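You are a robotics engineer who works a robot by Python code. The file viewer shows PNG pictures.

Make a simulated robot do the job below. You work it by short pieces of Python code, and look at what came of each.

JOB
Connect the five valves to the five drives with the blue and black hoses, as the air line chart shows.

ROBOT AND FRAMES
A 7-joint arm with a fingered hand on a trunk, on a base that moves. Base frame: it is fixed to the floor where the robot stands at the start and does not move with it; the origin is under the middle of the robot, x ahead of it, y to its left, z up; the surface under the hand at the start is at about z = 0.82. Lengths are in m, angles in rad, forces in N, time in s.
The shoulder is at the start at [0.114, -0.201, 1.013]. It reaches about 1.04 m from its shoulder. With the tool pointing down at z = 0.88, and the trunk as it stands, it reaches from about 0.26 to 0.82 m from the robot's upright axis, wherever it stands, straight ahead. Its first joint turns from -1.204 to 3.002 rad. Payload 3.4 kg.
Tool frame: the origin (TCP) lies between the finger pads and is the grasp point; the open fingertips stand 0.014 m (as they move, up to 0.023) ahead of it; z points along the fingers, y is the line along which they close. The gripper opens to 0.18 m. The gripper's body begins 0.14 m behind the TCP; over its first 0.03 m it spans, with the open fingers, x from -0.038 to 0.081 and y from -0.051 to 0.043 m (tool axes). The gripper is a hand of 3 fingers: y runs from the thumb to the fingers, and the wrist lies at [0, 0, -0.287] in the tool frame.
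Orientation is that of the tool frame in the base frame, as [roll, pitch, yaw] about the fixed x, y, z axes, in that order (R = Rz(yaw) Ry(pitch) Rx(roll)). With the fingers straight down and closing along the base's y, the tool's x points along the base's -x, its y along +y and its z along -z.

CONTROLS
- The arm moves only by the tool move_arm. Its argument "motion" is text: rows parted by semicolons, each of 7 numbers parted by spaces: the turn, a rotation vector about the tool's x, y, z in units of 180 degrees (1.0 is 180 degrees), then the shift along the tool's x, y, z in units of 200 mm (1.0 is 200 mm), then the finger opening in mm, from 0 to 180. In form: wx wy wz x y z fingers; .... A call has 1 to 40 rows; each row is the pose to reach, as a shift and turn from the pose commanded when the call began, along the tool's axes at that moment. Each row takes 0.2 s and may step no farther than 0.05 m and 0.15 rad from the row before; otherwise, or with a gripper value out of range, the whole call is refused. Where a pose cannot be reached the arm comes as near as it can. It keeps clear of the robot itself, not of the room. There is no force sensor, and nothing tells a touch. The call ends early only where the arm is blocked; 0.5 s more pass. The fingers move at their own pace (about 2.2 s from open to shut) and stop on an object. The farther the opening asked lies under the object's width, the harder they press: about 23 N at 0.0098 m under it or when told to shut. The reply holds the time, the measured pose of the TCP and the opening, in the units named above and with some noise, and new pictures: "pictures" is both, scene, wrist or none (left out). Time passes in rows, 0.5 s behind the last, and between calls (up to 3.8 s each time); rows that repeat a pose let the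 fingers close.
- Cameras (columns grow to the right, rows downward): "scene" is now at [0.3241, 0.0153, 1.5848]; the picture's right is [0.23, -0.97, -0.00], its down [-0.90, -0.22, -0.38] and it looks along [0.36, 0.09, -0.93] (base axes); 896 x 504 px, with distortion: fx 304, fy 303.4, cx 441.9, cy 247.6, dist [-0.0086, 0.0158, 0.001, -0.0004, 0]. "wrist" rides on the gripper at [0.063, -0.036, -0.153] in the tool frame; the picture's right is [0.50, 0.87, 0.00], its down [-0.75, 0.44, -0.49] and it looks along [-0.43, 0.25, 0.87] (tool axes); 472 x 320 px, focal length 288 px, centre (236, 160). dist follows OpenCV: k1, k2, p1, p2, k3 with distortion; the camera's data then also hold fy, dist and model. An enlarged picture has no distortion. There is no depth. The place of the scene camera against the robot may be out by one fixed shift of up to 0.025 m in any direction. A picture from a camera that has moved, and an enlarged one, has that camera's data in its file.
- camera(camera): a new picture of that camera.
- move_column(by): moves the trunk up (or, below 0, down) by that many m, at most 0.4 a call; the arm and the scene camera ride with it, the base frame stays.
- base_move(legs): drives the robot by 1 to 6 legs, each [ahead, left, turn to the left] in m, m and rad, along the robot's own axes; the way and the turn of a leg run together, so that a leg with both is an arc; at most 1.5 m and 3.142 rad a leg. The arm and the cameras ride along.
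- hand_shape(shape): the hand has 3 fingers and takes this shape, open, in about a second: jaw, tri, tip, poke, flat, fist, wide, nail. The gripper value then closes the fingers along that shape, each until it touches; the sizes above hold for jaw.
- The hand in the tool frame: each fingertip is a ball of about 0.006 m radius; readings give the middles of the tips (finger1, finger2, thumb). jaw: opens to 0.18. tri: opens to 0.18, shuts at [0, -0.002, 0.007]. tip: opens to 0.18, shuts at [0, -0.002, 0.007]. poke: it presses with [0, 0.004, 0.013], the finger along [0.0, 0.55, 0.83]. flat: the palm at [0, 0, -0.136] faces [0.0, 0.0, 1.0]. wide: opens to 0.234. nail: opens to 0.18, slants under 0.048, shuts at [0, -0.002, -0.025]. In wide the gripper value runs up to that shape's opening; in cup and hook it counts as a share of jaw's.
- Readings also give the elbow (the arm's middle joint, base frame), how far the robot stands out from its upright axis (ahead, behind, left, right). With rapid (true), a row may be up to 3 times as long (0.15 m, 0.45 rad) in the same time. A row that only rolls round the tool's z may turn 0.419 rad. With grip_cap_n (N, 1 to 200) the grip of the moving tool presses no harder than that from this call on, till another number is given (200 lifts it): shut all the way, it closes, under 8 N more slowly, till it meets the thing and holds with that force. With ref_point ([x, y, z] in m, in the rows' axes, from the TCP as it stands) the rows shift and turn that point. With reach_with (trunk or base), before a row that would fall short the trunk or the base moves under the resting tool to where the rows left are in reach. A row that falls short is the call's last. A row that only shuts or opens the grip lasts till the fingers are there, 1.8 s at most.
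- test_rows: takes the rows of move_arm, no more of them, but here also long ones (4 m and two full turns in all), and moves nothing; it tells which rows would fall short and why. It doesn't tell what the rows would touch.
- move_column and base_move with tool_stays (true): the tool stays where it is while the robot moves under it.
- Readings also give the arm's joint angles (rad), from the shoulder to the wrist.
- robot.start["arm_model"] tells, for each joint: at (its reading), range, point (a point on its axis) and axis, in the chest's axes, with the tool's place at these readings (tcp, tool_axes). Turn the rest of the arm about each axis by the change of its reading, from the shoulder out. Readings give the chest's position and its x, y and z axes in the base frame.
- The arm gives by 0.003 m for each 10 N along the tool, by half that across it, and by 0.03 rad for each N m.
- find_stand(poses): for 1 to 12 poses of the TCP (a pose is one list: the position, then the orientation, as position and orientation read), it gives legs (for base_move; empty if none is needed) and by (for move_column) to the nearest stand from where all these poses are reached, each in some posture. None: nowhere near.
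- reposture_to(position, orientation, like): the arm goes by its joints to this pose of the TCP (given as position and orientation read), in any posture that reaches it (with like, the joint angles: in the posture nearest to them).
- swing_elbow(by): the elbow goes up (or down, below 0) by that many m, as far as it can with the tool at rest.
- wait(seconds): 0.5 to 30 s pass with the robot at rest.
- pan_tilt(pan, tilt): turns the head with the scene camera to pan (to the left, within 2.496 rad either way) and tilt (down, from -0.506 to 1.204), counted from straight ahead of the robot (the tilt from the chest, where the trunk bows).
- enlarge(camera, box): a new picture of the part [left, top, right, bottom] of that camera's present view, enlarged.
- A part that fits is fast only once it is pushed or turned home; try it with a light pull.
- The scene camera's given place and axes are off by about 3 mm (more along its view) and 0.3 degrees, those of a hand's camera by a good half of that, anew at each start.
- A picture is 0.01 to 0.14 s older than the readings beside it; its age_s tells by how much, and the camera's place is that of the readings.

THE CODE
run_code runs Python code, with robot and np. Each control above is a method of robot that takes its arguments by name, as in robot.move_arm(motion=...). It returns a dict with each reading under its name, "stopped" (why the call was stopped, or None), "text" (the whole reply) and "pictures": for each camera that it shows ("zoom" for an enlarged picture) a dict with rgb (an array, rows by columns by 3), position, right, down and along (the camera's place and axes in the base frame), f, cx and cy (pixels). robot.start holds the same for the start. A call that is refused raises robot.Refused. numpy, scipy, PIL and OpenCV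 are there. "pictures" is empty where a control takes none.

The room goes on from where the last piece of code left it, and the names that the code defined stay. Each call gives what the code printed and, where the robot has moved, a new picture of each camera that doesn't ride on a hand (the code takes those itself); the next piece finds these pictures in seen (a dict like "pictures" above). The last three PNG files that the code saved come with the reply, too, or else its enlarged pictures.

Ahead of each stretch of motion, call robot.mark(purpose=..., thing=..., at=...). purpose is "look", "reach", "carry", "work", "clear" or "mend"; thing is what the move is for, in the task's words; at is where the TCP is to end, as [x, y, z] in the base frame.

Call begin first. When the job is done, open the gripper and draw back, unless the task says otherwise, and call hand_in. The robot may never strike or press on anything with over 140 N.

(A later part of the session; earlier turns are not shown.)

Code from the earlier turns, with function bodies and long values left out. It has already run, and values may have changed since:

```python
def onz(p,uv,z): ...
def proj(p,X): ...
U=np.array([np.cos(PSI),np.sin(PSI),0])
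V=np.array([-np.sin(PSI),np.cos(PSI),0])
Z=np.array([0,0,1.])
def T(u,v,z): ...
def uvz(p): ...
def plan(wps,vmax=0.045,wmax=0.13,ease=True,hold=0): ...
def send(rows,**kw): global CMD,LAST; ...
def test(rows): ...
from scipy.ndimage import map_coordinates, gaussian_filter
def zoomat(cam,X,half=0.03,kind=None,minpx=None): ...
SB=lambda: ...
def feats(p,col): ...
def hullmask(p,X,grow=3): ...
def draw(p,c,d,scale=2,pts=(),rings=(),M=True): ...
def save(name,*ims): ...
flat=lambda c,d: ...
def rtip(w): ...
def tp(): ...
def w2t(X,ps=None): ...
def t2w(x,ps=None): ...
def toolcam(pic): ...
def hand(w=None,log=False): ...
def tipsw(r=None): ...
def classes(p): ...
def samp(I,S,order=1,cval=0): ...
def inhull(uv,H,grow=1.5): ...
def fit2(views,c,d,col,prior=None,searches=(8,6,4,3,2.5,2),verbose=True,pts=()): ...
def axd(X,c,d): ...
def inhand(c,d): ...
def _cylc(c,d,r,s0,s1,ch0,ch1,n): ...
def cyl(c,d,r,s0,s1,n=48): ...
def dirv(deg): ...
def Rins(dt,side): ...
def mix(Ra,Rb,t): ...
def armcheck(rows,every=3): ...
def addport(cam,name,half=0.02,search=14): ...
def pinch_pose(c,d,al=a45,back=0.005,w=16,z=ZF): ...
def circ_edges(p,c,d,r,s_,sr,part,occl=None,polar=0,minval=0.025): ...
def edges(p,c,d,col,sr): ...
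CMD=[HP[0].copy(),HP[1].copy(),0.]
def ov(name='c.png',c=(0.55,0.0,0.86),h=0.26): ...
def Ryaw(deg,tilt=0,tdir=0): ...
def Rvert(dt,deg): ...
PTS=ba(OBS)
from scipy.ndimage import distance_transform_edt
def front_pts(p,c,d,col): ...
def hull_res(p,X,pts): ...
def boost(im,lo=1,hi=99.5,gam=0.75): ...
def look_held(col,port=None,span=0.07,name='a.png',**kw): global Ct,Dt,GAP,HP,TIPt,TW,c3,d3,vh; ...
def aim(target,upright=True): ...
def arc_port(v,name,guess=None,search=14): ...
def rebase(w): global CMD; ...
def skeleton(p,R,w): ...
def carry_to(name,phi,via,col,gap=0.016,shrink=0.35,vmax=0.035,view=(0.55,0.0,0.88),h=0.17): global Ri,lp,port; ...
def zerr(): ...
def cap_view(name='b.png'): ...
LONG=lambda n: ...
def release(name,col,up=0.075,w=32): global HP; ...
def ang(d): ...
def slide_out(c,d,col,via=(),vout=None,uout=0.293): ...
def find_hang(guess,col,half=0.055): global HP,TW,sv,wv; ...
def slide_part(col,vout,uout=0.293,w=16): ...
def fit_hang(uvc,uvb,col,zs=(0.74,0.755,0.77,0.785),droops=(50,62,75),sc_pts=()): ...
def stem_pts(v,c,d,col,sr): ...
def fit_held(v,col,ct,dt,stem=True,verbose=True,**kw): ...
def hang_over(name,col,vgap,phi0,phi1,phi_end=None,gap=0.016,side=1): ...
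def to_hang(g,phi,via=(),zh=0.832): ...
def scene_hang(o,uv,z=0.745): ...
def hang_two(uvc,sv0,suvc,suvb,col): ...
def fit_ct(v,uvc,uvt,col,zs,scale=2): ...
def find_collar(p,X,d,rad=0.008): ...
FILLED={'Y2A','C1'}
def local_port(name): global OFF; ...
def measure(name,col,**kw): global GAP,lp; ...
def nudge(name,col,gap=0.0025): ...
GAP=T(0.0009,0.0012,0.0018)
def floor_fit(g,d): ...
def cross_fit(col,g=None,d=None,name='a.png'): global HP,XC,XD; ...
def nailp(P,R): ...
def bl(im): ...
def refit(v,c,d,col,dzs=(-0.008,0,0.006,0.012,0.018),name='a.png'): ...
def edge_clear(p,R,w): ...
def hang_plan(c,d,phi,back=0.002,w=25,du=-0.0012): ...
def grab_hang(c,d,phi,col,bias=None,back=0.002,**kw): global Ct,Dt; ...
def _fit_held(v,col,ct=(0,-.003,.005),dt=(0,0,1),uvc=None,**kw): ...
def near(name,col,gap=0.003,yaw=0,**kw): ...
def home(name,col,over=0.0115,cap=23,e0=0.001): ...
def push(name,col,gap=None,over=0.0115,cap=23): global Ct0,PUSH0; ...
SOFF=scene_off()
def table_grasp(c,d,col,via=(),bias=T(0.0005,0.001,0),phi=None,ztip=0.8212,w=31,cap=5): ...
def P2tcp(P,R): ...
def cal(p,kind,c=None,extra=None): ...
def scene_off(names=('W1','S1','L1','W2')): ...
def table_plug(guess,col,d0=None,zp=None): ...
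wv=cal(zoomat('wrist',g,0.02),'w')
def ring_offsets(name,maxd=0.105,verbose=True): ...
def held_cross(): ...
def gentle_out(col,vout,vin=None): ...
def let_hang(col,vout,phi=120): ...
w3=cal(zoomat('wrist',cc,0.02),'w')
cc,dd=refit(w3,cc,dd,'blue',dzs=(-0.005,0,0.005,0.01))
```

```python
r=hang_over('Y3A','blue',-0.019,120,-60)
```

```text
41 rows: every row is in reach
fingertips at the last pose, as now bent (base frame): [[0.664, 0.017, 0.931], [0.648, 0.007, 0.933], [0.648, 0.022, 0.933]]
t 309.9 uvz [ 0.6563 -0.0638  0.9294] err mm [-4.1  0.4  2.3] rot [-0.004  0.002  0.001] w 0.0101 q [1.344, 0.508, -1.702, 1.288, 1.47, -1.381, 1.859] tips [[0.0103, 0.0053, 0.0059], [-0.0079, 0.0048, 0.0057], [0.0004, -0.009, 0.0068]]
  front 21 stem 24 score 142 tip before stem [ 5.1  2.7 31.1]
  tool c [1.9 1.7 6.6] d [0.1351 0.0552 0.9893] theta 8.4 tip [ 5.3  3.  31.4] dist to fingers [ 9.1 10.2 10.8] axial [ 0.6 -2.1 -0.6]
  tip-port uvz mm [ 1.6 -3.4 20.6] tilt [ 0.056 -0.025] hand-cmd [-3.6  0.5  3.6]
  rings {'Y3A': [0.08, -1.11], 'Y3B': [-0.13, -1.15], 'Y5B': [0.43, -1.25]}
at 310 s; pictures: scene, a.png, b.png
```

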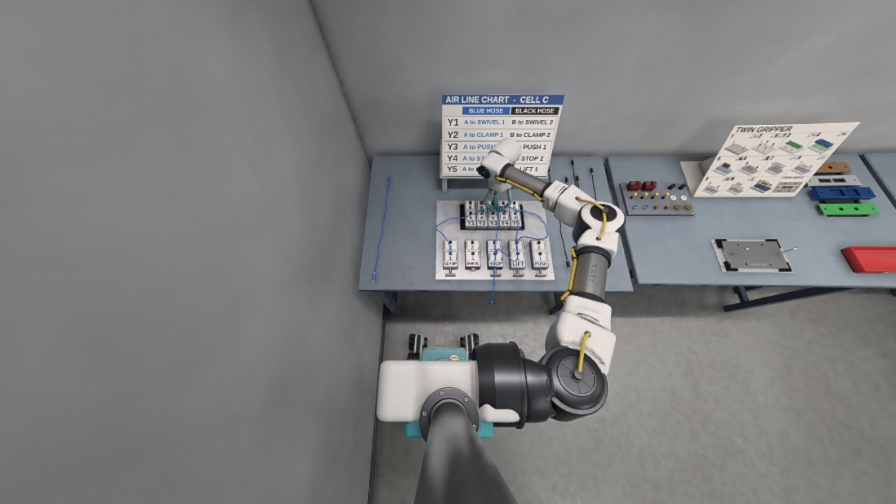

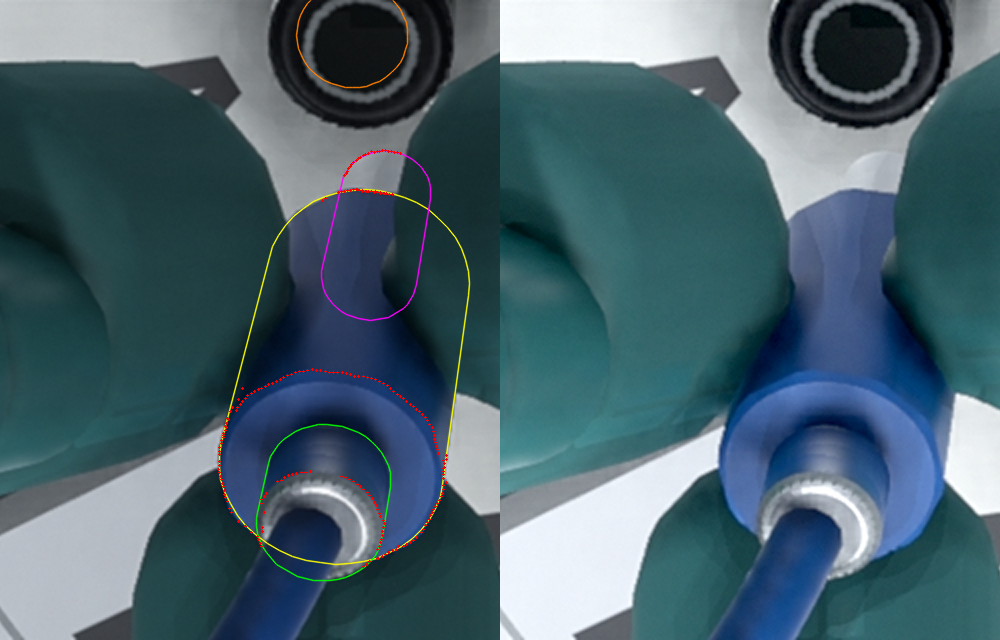

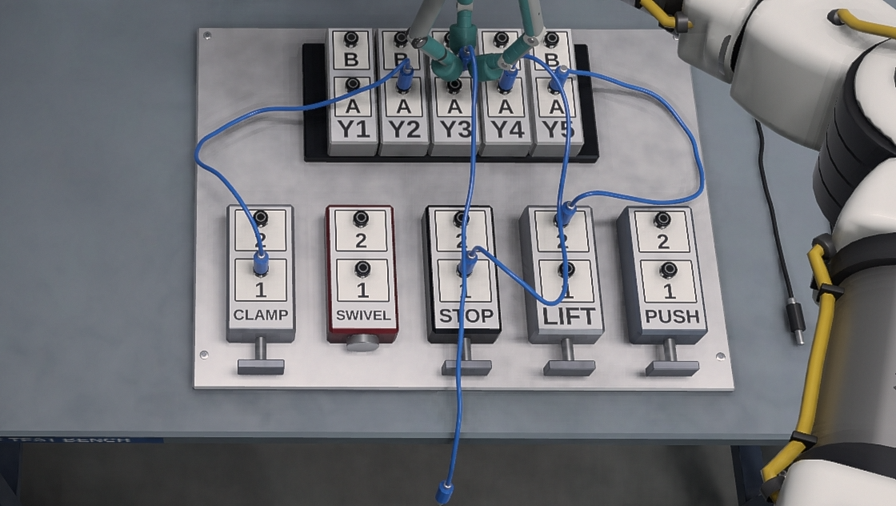

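```python
def approach(name,col,**kw):
    near(name,col,gap=0.0035,**kw)
    if np.linalg.norm(GAP[:2])>0.0015 and fit2.score>90: nudge(name,col)
approach('Y3A','blue')
```

```text
t 312.2 uvz [ 0.6587 -0.0626  0.9114] err mm [-1.9  0.4  1.3] rot [-0.006 -0.003 -0.001] w 0.0105 q [1.312, 0.457, -1.682, 1.161, 1.515, -1.391, 1.77] tips [[0.0103, 0.0053, 0.0059], [-0.0079, 0.0048, 0.0057], [0.0001, -0.0092, 0.0071]]
  front 32 stem 28 score 155 tip before stem [ 4.9  2.5 31.6]
  tool c [2.1 1.9 6.5] d [0.1314 0.0429 0.9904] theta 7.9 tip [ 5.4  3.  31.3] dist to fingers [ 8.9 10.2 11.3] axial [ 0.6 -2.  -0.2]
  rings {'Y3B': [0.0, -1.25], 'Y2B': [0.25, -1.36], 'Y5B': [0.13, -1.07]}
  arc Y3A [0.15 0.09 0.  ] q 39
  gap uvz mm [ 1.16 -0.71  2.54] tilt [-0.002  0.005]
at 312 s; pictures: scene, a.png
```

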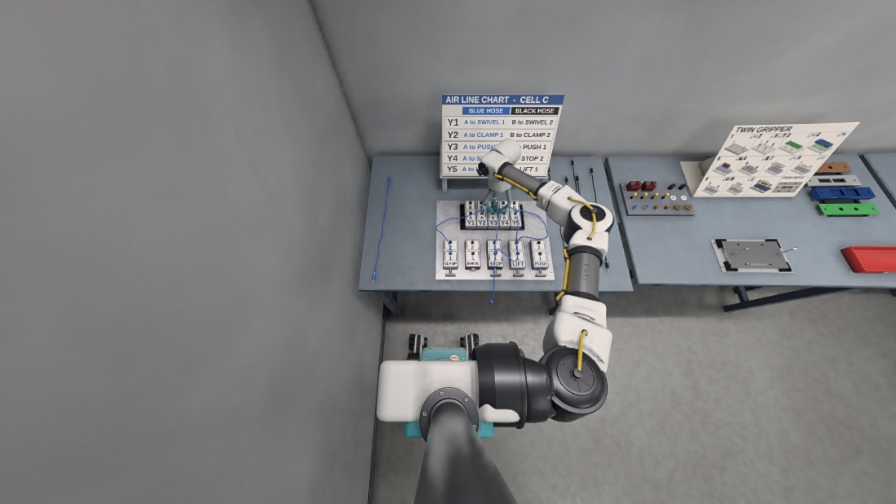

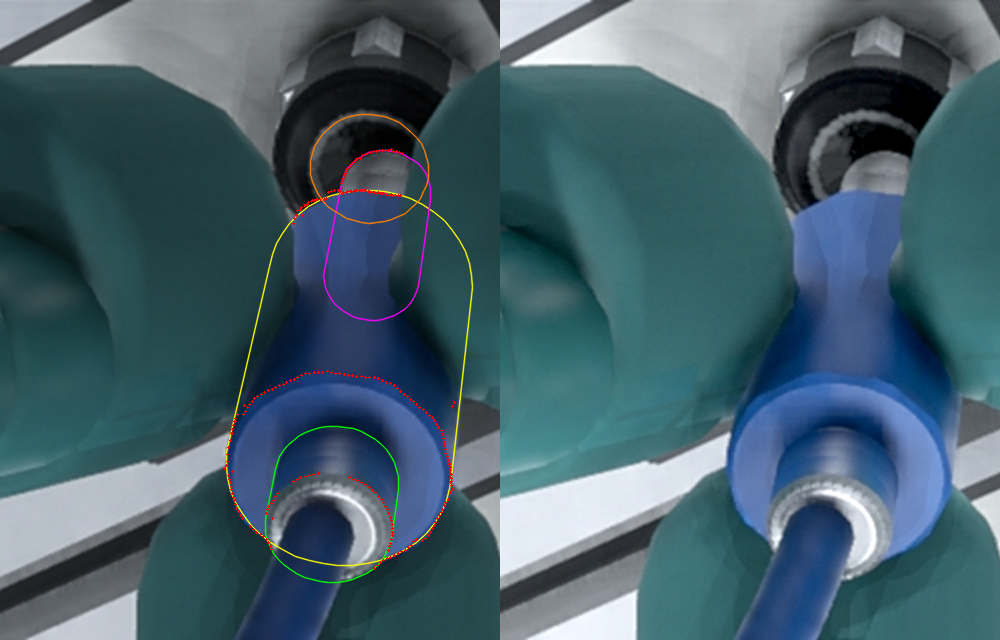

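```python
GAP=GAP*[1.25,1.25,1];ok=push('Y3A','blue',over=0.012)
```

```text
t 313.6 uvz [ 0.6573 -0.0607  0.9044] err mm [-2.5  1.6  4.8] rot [-0.004 -0.005  0.   ] w 0.0108 q [1.312, 0.449, -1.71, 1.147, 1.529, -1.367, 1.766] tips [[0.0103, 0.0053, 0.0059], [-0.0079, 0.0048, 0.0057], [0.0, -0.0083, 0.006]]
  blocked by mm 2.7
t 314.9 uvz [ 0.6575 -0.061   0.8948] err mm [-2.2  1.4 12.2] rot [-0.006  0.    -0.001] w 0.0134 q [1.295, 0.422, -1.703, 1.091, 1.529, -1.361, 1.737] tips [[0.0089, 0.0065, 0.0054], [-0.0077, 0.0042, 0.0046], [0.0, -0.0072, 0.0055]]
  front 26 stem 25 score 127 tip before stem [ 4.4  2.  29.4]
  tool c [1.5 1.8 4.6] d [0.0848 0.0051 0.9964] theta 4.9 tip [ 3.7  1.9 29.5] dist to fingers [8.7 9.5 9.1] axial [ 1.4 -0.8  0.7]
  tip-port uvz mm [ -0.1   1.7 -13.5] tilt [-0.066  0.017] hand-cmd [-0.9  1.4 12. ]
  push mm 10.2 hand travel past entry 14.8 shift in hand [-0.6 -0.1 -1.9]
at 315 s; pictures: scene, a.png, b.png
```

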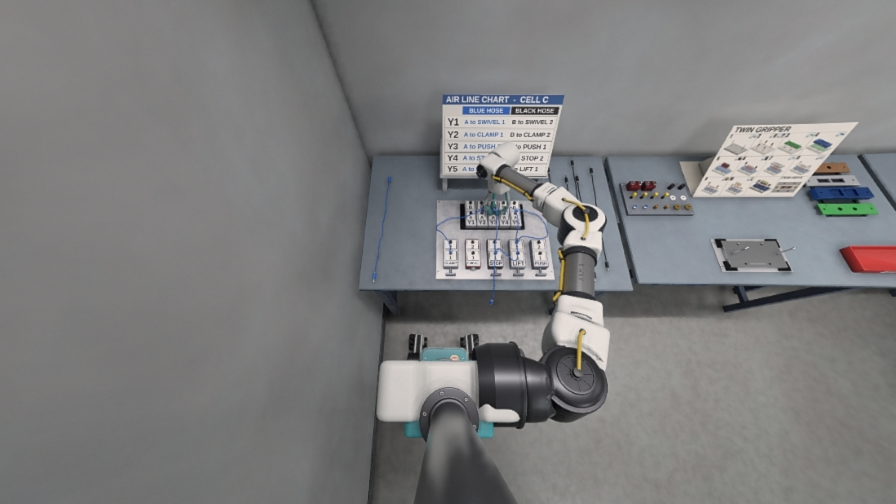

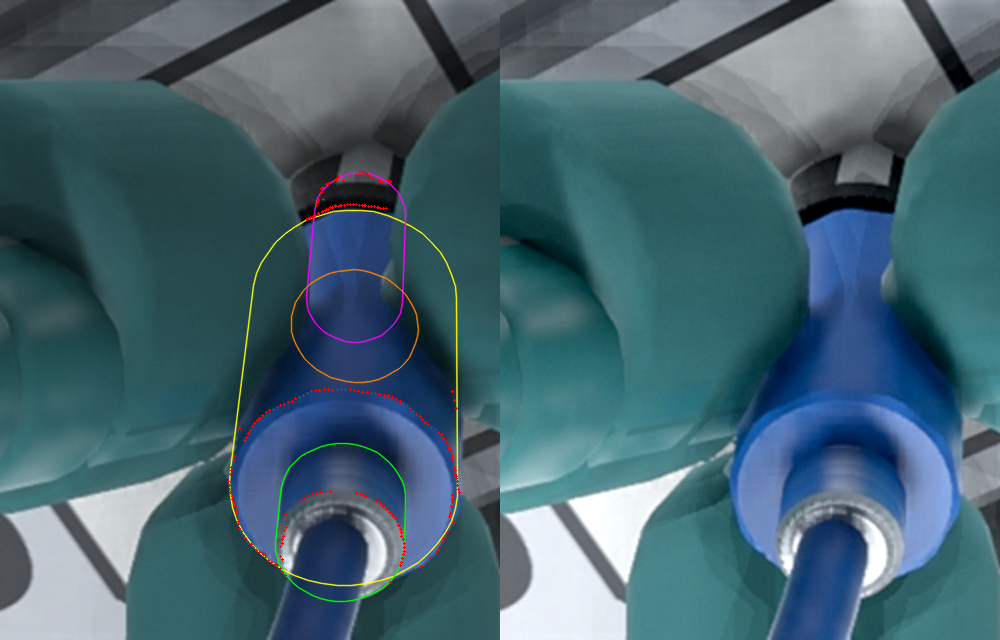

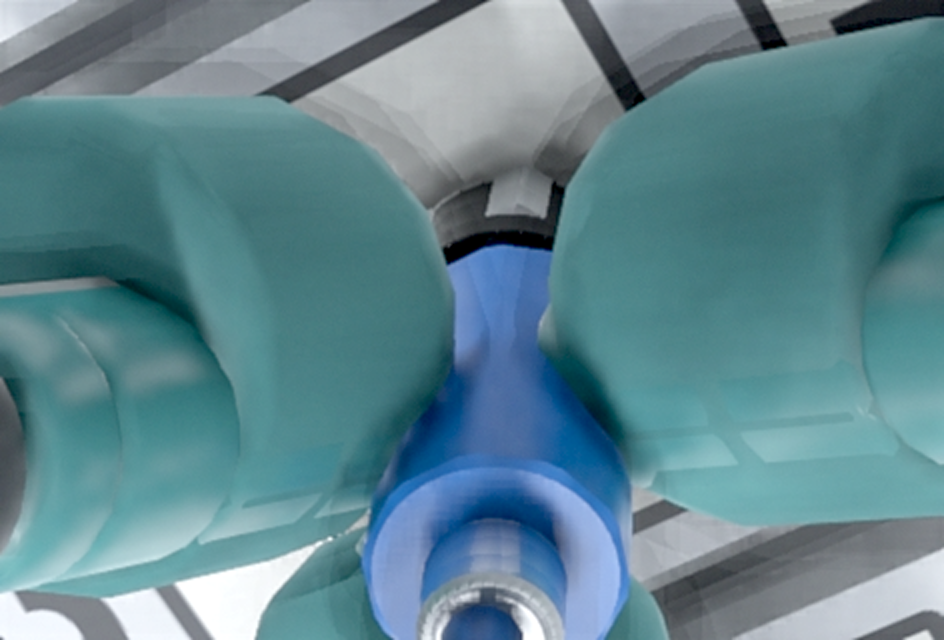

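```python
release('Y3A','blue',up=0.10);FILLED.add('Y3A');o=ov('b.png',(0.48,-0.08,0.84),0.22)
def find_blue(o,g,rad=45):
    im=o['rgb'].astype(int);m=((im[...,2]>1.5*im[...,0]+10)&(im[...,2]>1.25*im[...,1])).astype(np.uint8);dt=distance_transform_edt(m);c=proj(o,g);yy,xx=np.mgrid[:m.shape[0],:m.shape[1]]
    dt=gaussian_filter(dt,1.5)*(np.hypot(xx-c[0],yy-c[1])<rad);y,x=np.unravel_index(dt.argmax(),dt.shape);return (x,y)
uv=find_blue(o,T(0.31,-0.05,0.76),60);print(uv);g2,sv0=scene_hang(o,uv,z=0.76);save('c.png',sv0['rgb'])
```

```text
t 317.0 uvz [ 0.657  -0.0633  0.9844] err mm [-2.4 -1.   1.8] rot [-0.005  0.004 -0.001] w 0.032 q [1.436, 0.511, -1.684, 1.274, 1.59, -1.485, 1.817] tips [[0.0188, 0.0108, 0.0077], [-0.0191, 0.0117, 0.0066], [-0.0003, -0.0221, 0.0067]]
(np.int64(410), np.int64(466))
guess [ 0.3104 -0.0518  0.76  ]
at 317 s; pictures: scene, a.png, b.png, c.png
```

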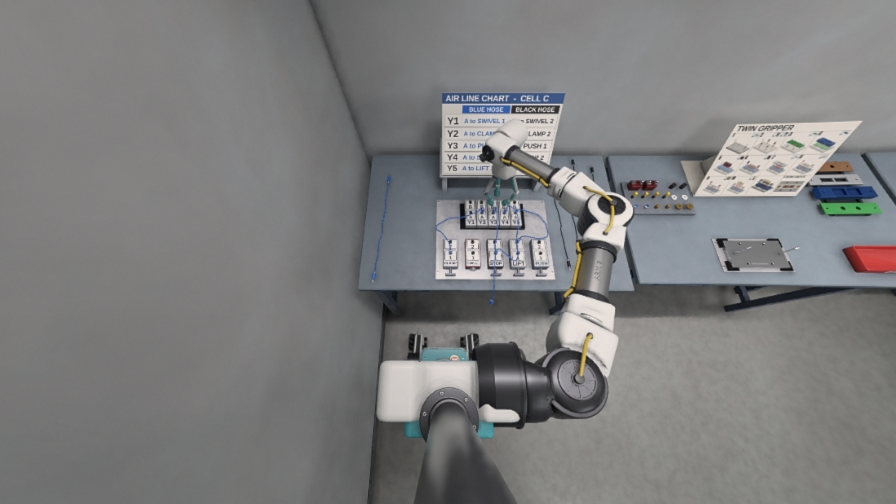

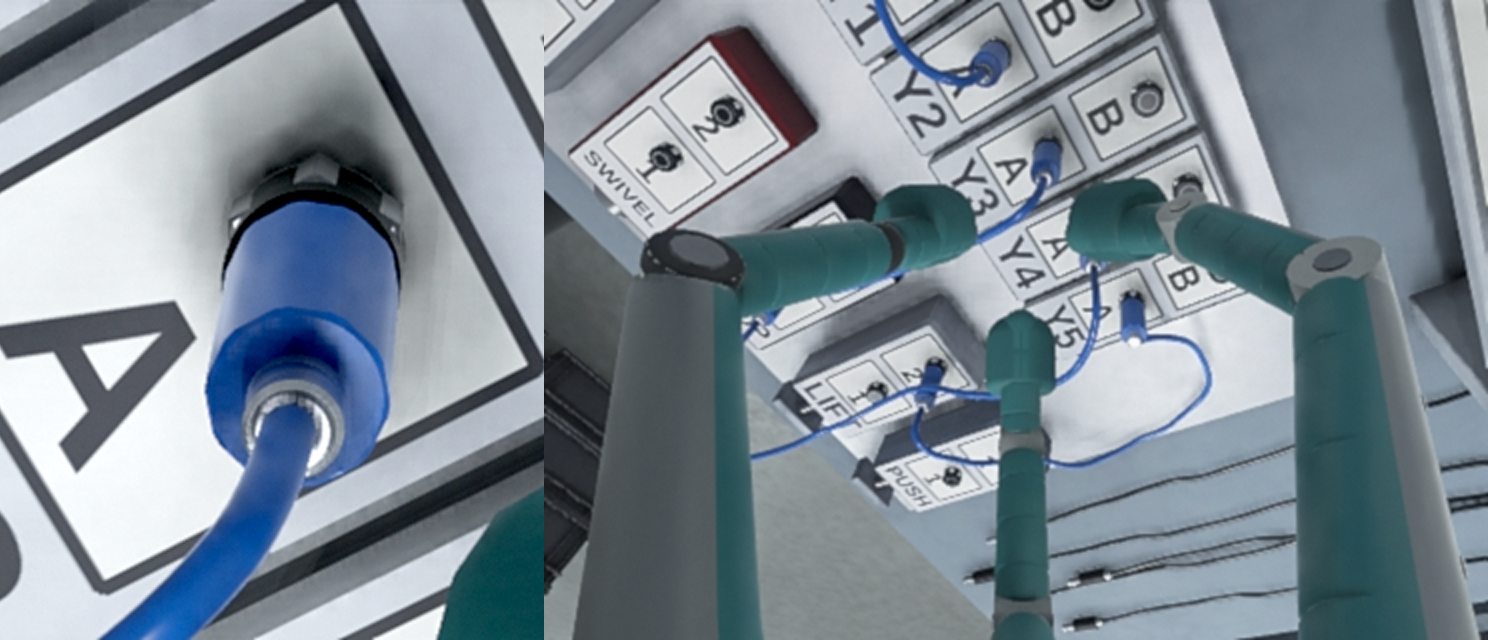

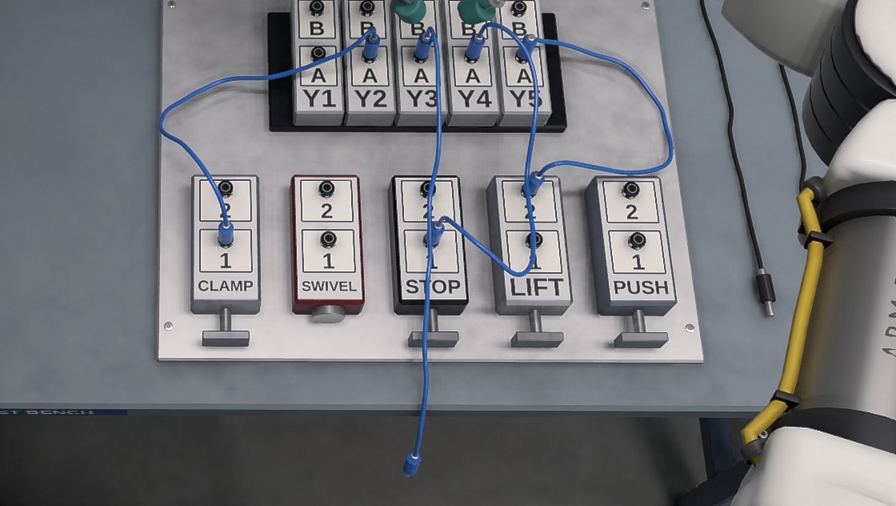

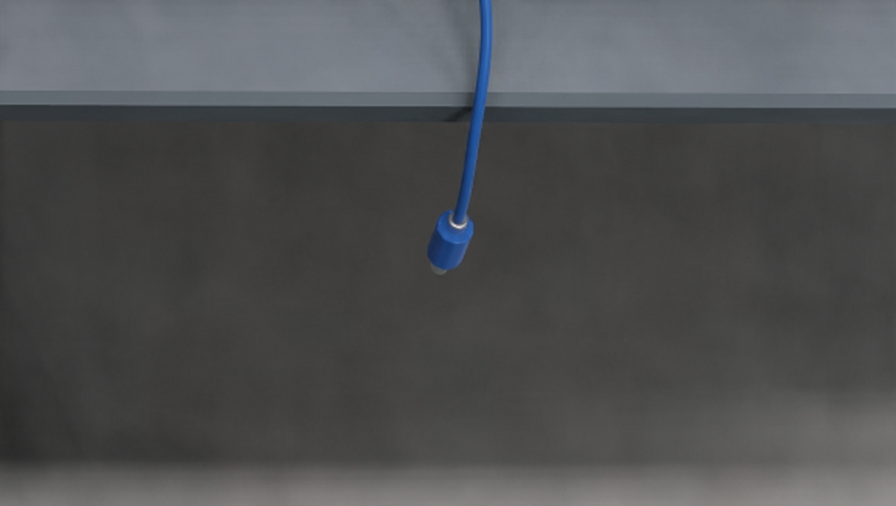

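```python
def to_hang(g,phi,via=(),zh=0.812):
    s=1 if phi<60 else -1
    hv=T(min(g@U-0.006,0.306),g@V+0.006*s,zh)
    rows=plan(list(via)+[(T(hv@U+0.012,hv@V,0.89),Ryaw(phi,11),38),(hv,Ryaw(phi,1),38)],vmax=0.045);t=test(rows)
    if 'every row' not in t: armcheck(rows);return
    return send(rows)
g2=onz(sv0,(450,243),0.75)
robot.mark(purpose='reach',thing='blue hose (free end, for PUSH 2)',at=[float(x) for x in g2])
to_hang(g2,0,via=[(T(0.50,-0.04,1.0),Ryaw(-30,8),35),(T(0.39,-0.04,0.965),Ryaw(-8,12),38)]);find_hang(g2,'blue',half=0.035)
```

```text
13 rows: every row is in reach
fingertips at the last pose, as now bent (base frame): [[0.316, 0.008, 0.807], [0.321, -0.029, 0.807], [0.286, -0.015, 0.807]]
t 320.6 uvz [ 0.3036 -0.0473  0.8153] err mm [-2.6  1.4  3.3] rot [-0.005 -0.    -0.002] w 0.0379 q [0.998, 0.956, -2.018, 2.283, 0.674, -1.196, 1.602] tips [[0.022, 0.0129, 0.008], [-0.0218, 0.0131, 0.0074], [-0.0001, -0.0249, 0.0074]]
at 321 s; pictures: scene, a.png
```

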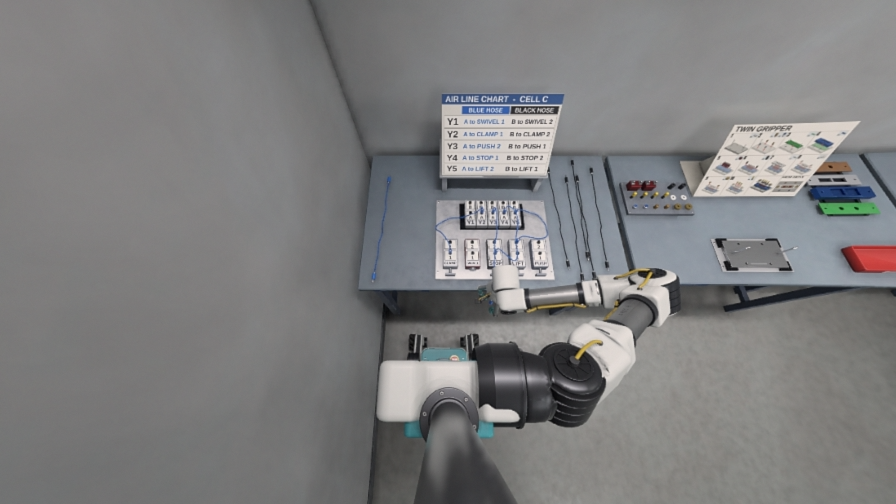

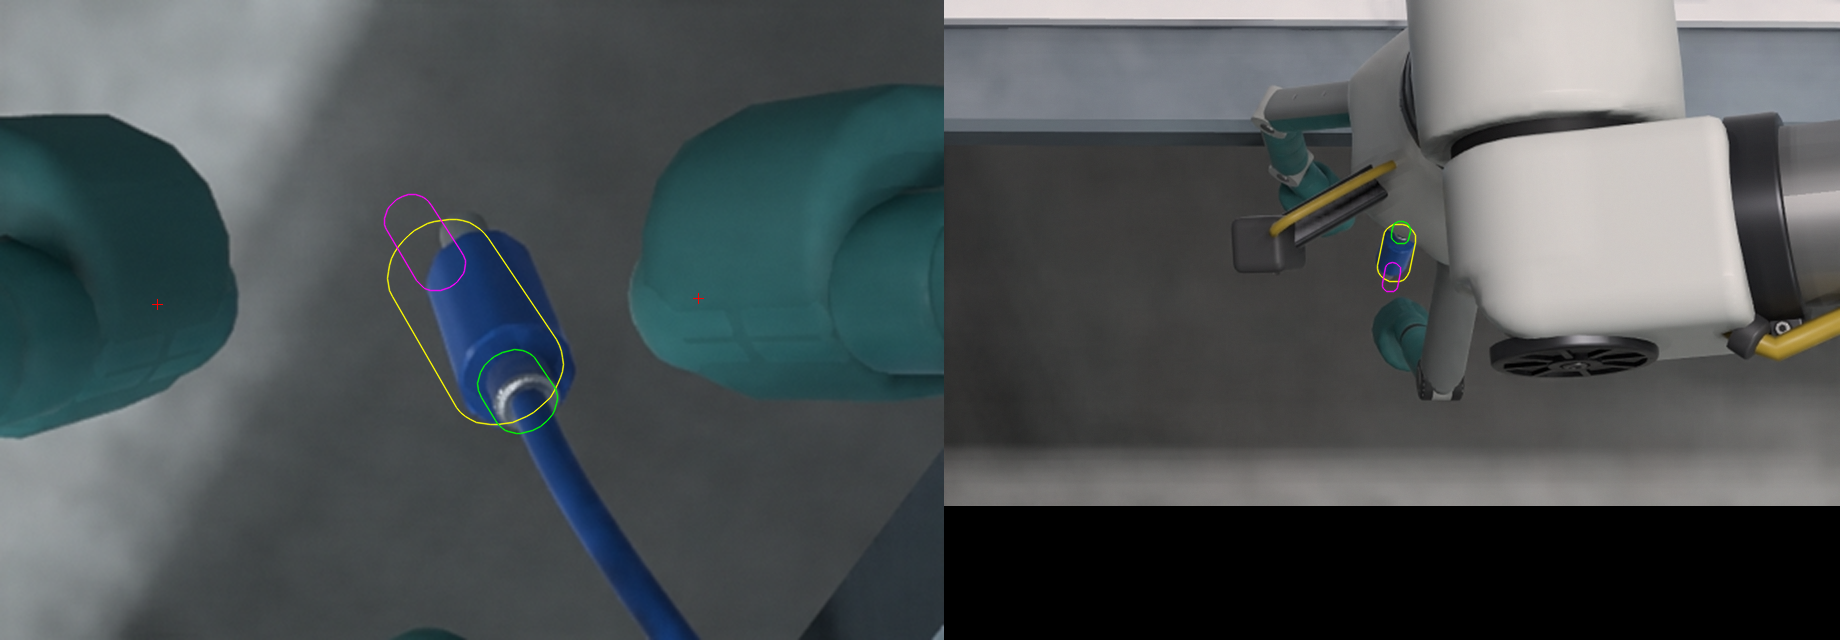

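```python
def hang_fit(uvc,uvt,col,zs=(0.74,0.75,0.76)):
    global w3
    cc,dd=fit_ct(wv,uvc,uvt,col,zs);w3=cal(zoomat('wrist',cc,0.02),'w');cc,dd=refit(w3,cc,dd,col,dzs=(-0.006,0,0.006,0.012));return cc,dd
cc,dd=hang_fit((526,404),(463,236),'blue');p,R=hang_plan(cc,dd,0)
```

```text
162 [ 0.3188 -0.057   0.7411] [-0.1992  0.0288 -0.9795]
161 [ 0.3189 -0.0571  0.7408] [-0.1999  0.0293 -0.9794]
160 [ 0.3186 -0.0568  0.7418] [-0.198   0.0275 -0.9798]
243 [ 0.3186 -0.0566  0.7424] [-0.1976  0.0289 -0.9799]
243 [ 0.3186 -0.0566  0.7425] [-0.1973  0.0288 -0.9799]
245 [ 0.3185 -0.0566  0.7425] [-0.1972  0.0286 -0.9799]
248 [ 0.3185 -0.0566  0.7426] [-0.1971  0.0285 -0.98  ]
droop 79 tilt -10.0 theta 21
at 321 s; pictures: a.png
```

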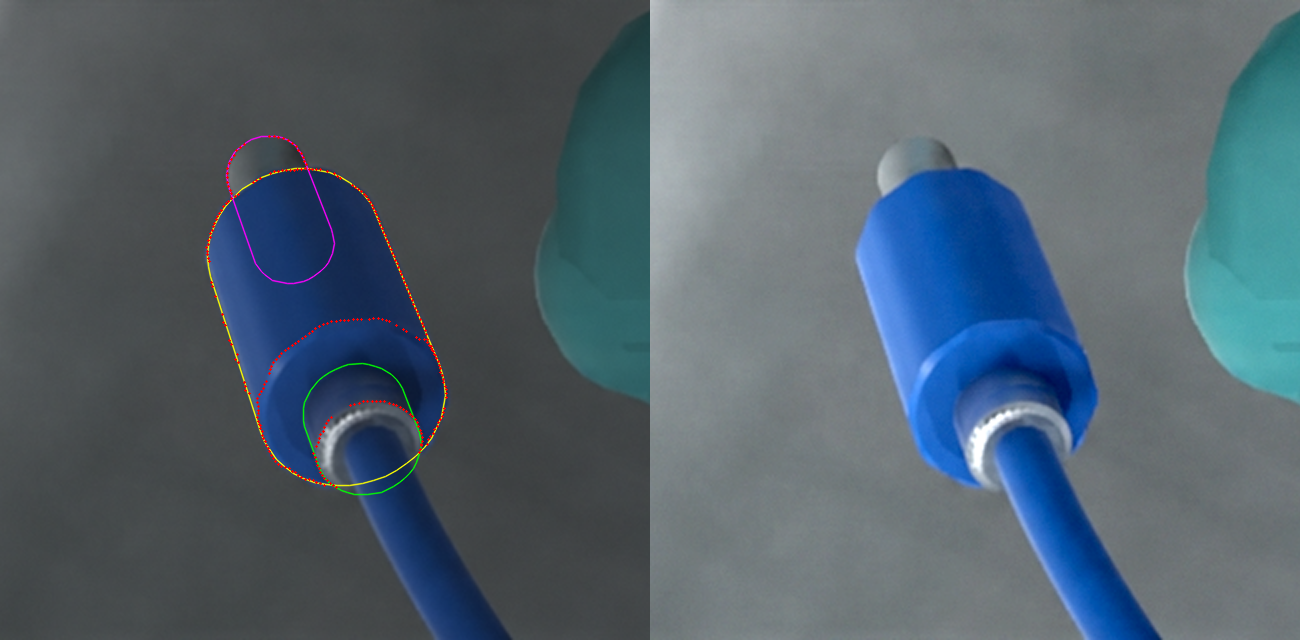

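```python
r=grab_hang(cc,dd,0,'blue',back=0.0045)
```

```text
droop 79 tilt -11.0 theta 22
bias [-1.8  1.4  3.4]
clear [10, 9, 8, 4, 3]
8 rows: every row is in reach
fingertips at the last pose, as now bent (base frame): [[0.333, 0.004, 0.748], [0.338, -0.04, 0.749], [0.298, -0.022, 0.742]]
t 323.6 uvz [ 0.3165 -0.0583  0.7541] err mm [-1.7 -0.7  2.9] rot [-0.002  0.002 -0.002] w 0.0108 q [0.82, 0.935, -2.065, 2.135, 0.241, -1.098, 1.756] tips [[0.0105, 0.0055, 0.007], [-0.0082, 0.0043, 0.0073], [0.0003, -0.0093, 0.0064]]
  front 32 stem 38 score 159 tip before stem [ 3.7 -8.4 35.2]
  tool c [ 2.3 -1.1 11.1] d [ 0.0556 -0.2953  0.9538] theta 17.5 tip [ 3.7 -8.5 35. ] dist to fingers [ 9.9 11.   9.4] axial [-5.4 -5.8 -2.2]
at 324 s; pictures: scene, a.png
```

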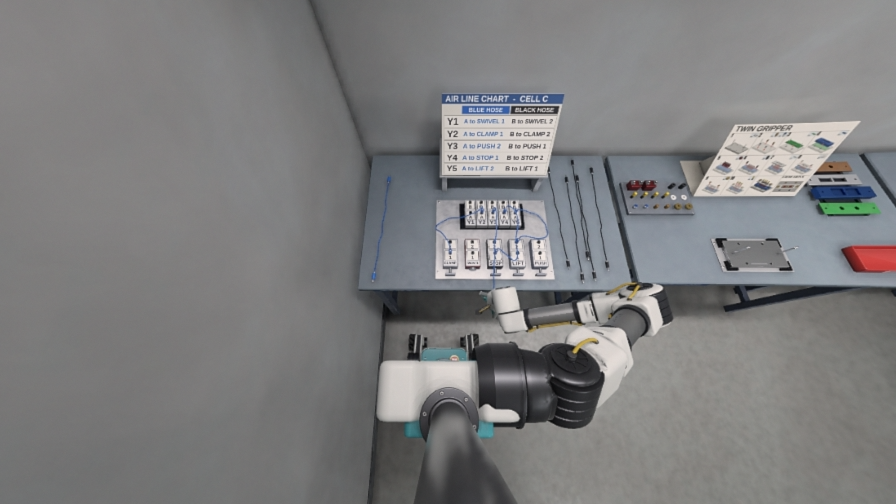

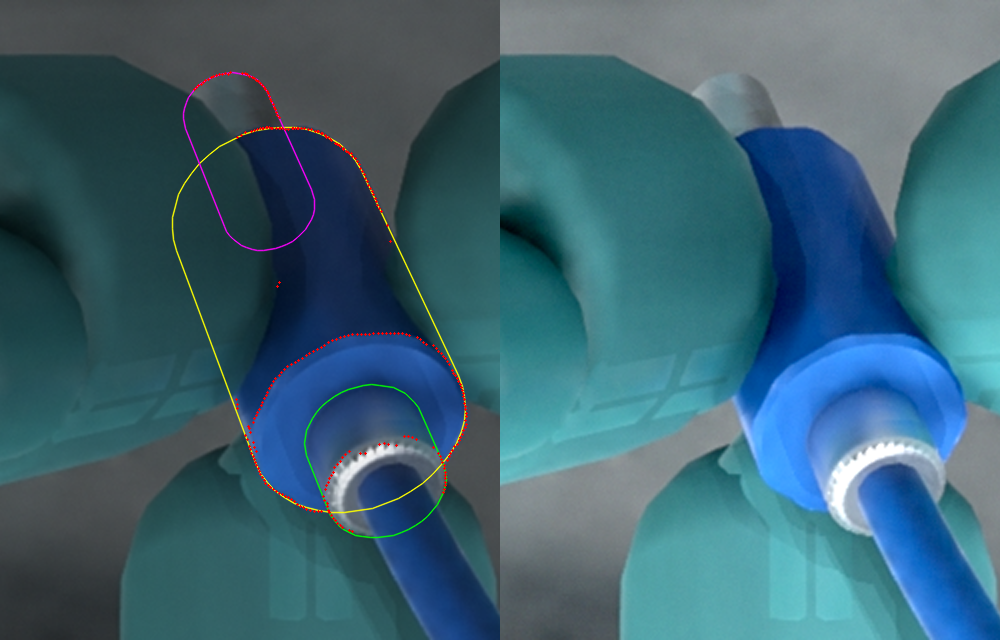

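```python
robot.mark(purpose='carry',thing='blue hose to PUSH 2',at=[float(x) for x in PTS['P2']+0.03*Z])
via=[(T(0.307,-0.057,0.82),Ryaw(0,0)),(T(0.34,-0.055,0.92),Ryaw(0,11)),(T(0.41,-0.07,1.06),Ryaw(5,11)),(T(0.51,-0.19,1.13),Ryaw(15,4)),(T(0.595,-0.315,1.06),Ryaw(20,-3)),(T(0.58,-0.30,0.97),None)]
r=carry_to('P2',10,via,'blue',shrink=0.8,view=(0.56,-0.14,0.86),h=0.17)
```

```text
27 rows: every row is in reach
fingertips at the last pose, as now bent (base frame): [[0.56, -0.161, 0.919], [0.564, -0.178, 0.919], [0.548, -0.175, 0.917]]
t 329.5 uvz [ 0.532  -0.2362  0.9251] err mm [-1.3  2.   2.8] rot [-0.001 -0.002 -0.002] w 0.0096 q [1.244, 1.237, -1.796, 2.026, 0.979, -1.007, 0.822] tips [[0.0105, 0.0055, 0.007], [-0.0069, 0.0042, 0.0065], [0.0, -0.01, 0.0061]]
  front 25 stem 38 score 139 tip before stem [ 3.5 -6.1 35.6]
  tool c [ 2.5 -0.5 11.5] d [ 0.044  -0.2191  0.9747] theta 12.9 tip [ 3.6 -6.  35.9] dist to fingers [ 9.6  9.8 10.7] axial [-5.4 -6.3 -3.3]
  tip-port uvz mm [ 4.1  3.1 19.5] tilt [0.024 0.002] hand-cmd [-0.3  0.3  3.6]
  rings {'P2': [1.69, -0.57], 'P1': [1.78, -0.66]}
at 329 s; pictures: scene, a.png, b.png
```

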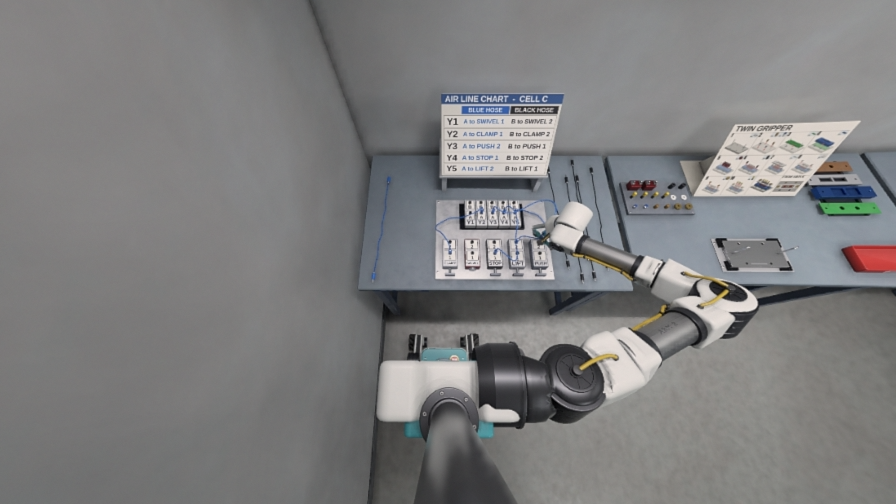

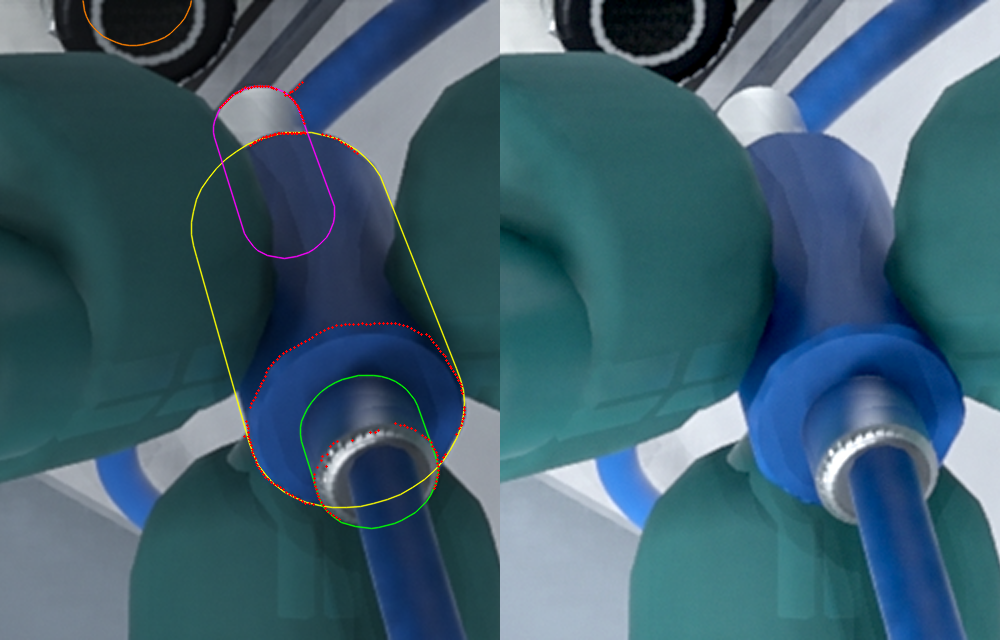

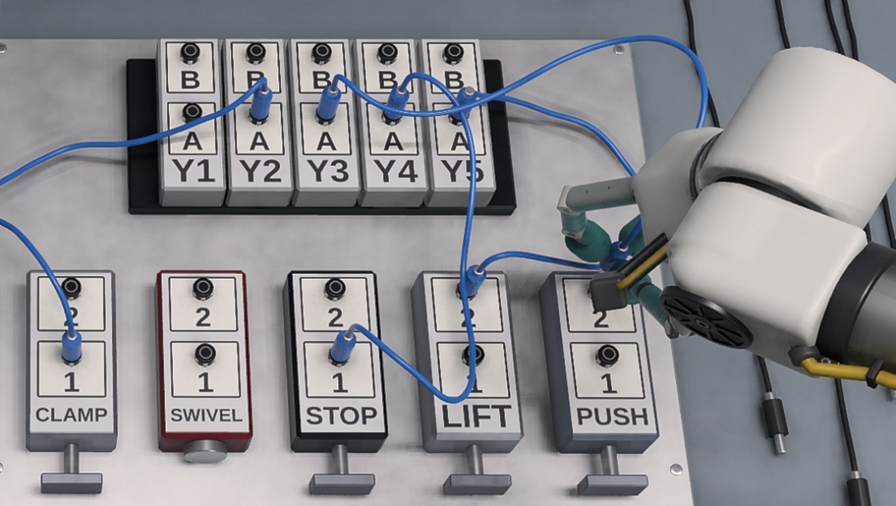

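```python
approach('P2','blue')
```

```text
t 330.7 uvz [ 0.5316 -0.2407  0.9099] err mm [-0.   1.3  3.6] rot [-0.006 -0.004 -0.003] w 0.0096 q [1.225, 1.218, -1.803, 1.988, 0.986, -0.997, 0.806] tips [[0.0105, 0.0055, 0.007], [-0.0069, 0.0042, 0.0065], [0.0, -0.01, 0.0061]]
  front 28 stem 40 score 123 tip before stem [ 4.  -5.7 35.5]
  tool c [ 2.5 -0.6 11.5] d [ 0.0475 -0.2196  0.9744] theta 13.0 tip [ 3.7 -6.  35.8] dist to fingers [ 9.6  9.8 10.7] axial [-5.3 -6.3 -3.3]
  rings {'P1': [1.94, -1.45]}
  arc P2 [-0.24 -0.36  0.  ] q 50
  gap uvz mm [ 0.26 -0.71  2.44] tilt [ 0.    -0.002]
at 331 s; pictures: scene, a.png
```

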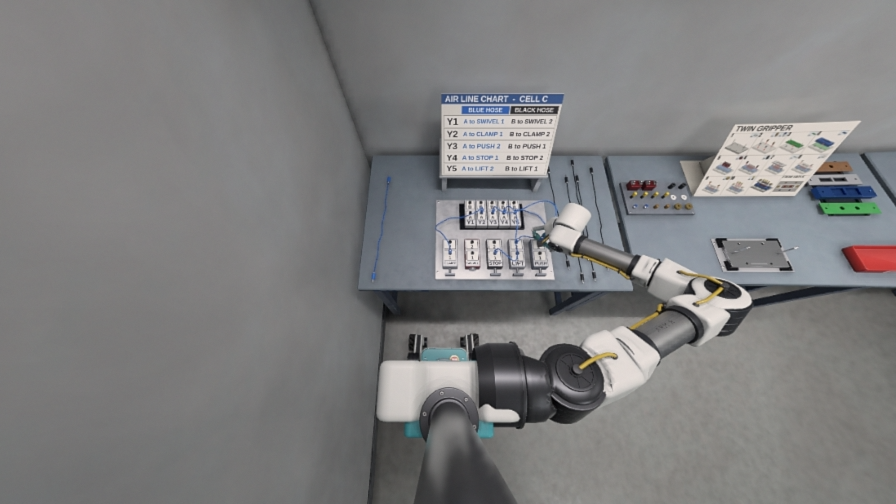

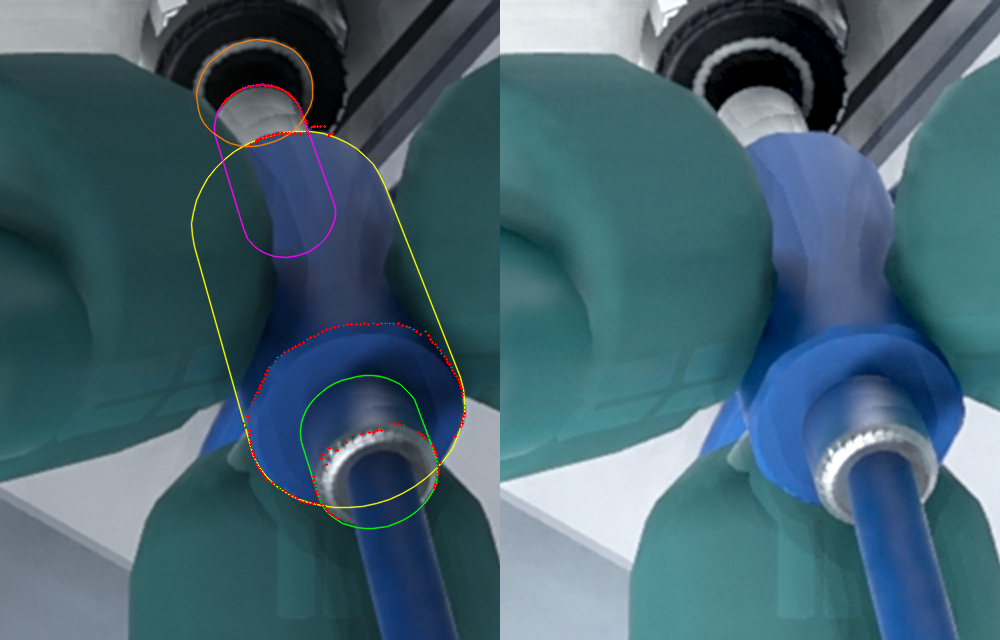

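```python
ok=push('P2','blue',over=0.012)
```

```text
t 332.0 uvz [ 0.53   -0.2404  0.8999] err mm [-1.4  0.9  4. ] rot [-0.004  0.001 -0.001] w 0.0116 q [1.21, 1.206, -1.805, 1.969, 0.981, -0.984, 0.806] tips [[0.009, 0.0068, 0.0054], [-0.0081, 0.0045, 0.007], [0.0003, -0.0094, 0.0061]]
  blocked by mm 1.8
t 333.2 uvz [ 0.5302 -0.2416  0.8909] err mm [-1.1 -0.3 12. ] rot [-0.002 -0.009  0.   ] w 0.0135 q [1.185, 1.196, -1.805, 1.946, 0.962, -0.956, 0.812] tips [[0.009, 0.0068, 0.0054], [-0.0072, 0.0043, 0.0058], [-0.0002, -0.0074, 0.004]]
  front 32 stem 34 score 136 tip before stem [ 4.5 -6.1 32.2]
  tool c [2.6 0.8 8.5] d [ 0.0677 -0.2938  0.9535] theta 17.5 tip [ 4.3 -6.6 32.3] dist to fingers [8.2 9.9 9.5] axial [-4.2 -4.2 -2. ]
  tip-port uvz mm [ -1.6   1.3 -12. ] tilt [-0.074  0.008] hand-cmd [-0.4 -0.5 12.1]
  push mm 10.1 hand travel past entry 14.9 shift in hand [ 0.1  1.3 -3. ]
at 333 s; pictures: scene, a.png, b.png
```

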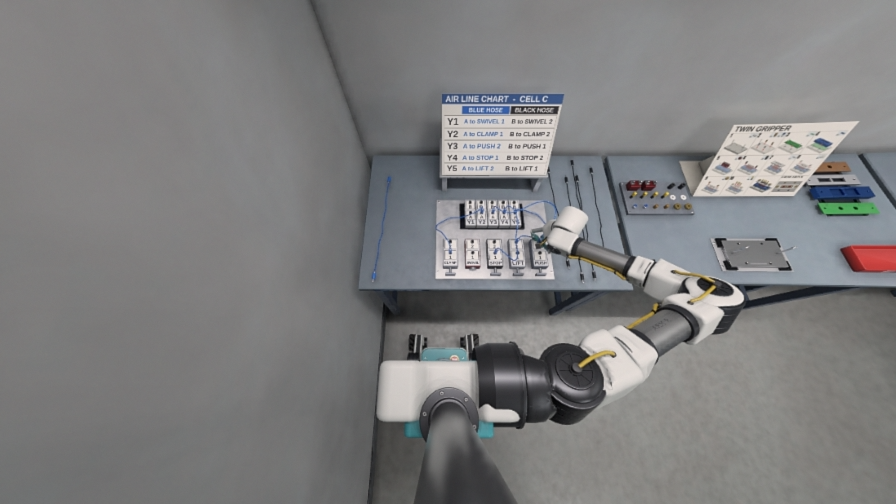

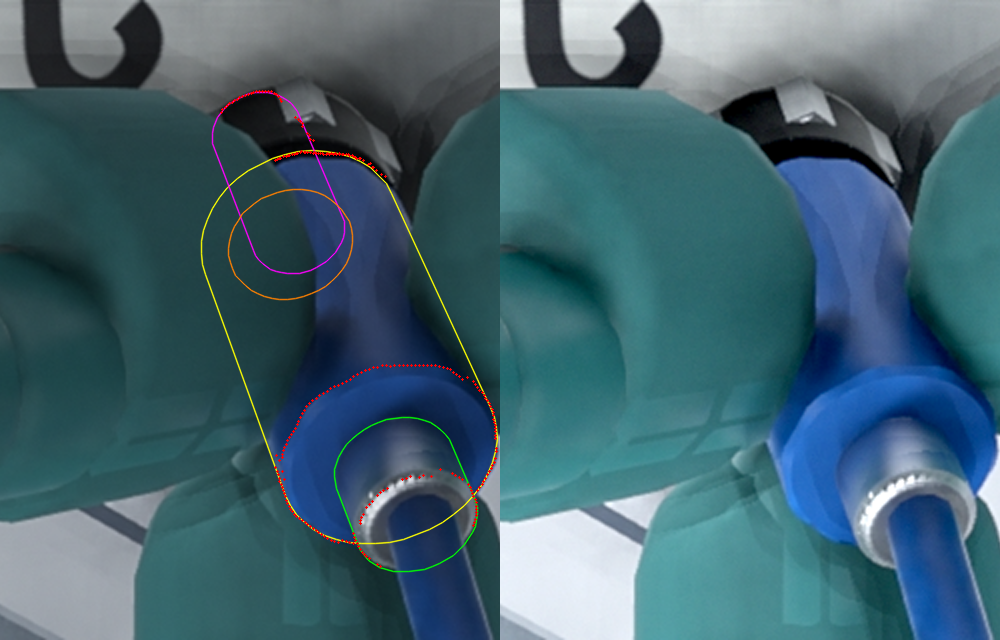

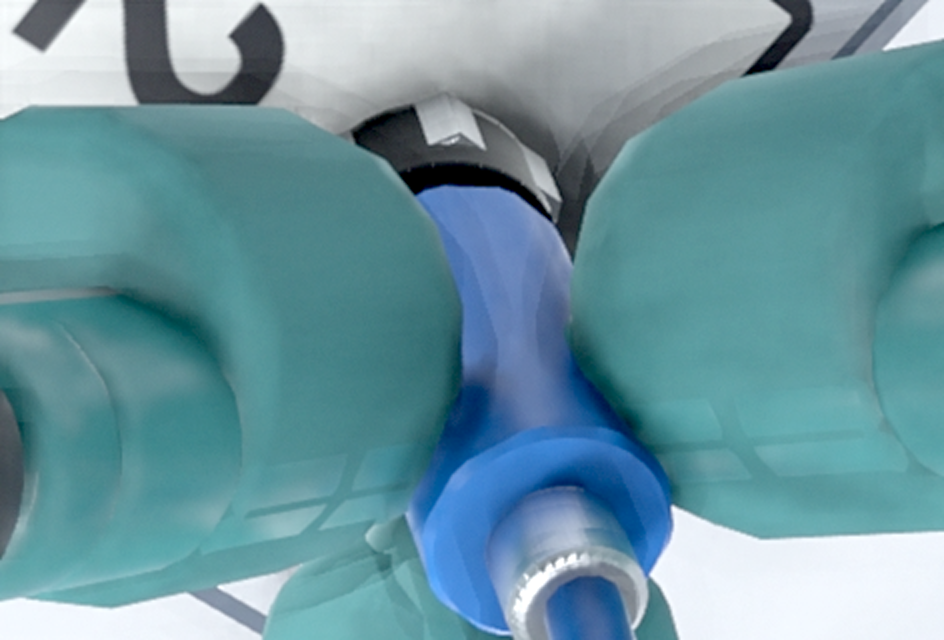

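```python
release('P2','blue',up=0.11);FILLED.add('P2')
o=ov('b.png',(0.55,0.1,0.84),0.25);SOFF=SOFF+scene_off(('W1','W2','P1'));print(uvz(SOFF))
c1,d1=table_plug(T(0.40,0.41,0.8264),'blue');print(uvz(c1),ang(-d1))
```

```text
t 334.9 uvz [ 0.5283 -0.2401  0.9917] err mm [-3.2  1.   2.8] rot [-0.005 -0.001  0.001] w 0.0309 q [1.349, 1.29, -1.73, 2.105, 1.124, -1.155, 0.754] tips [[0.0199, 0.0108, 0.007], [-0.0198, 0.0113, 0.0071], [-0.0004, -0.022, 0.0083]]
[0.0033 0.0004 0.    ]
fit n [90] rms 0.64 c [0.3958 0.4147 0.8264] d [-0.9985  0.0542  0.    ]
[0.3958 0.4147 0.8264] -3.107535684031185
at 335 s; pictures: scene, a.png, b.png, c.png
```

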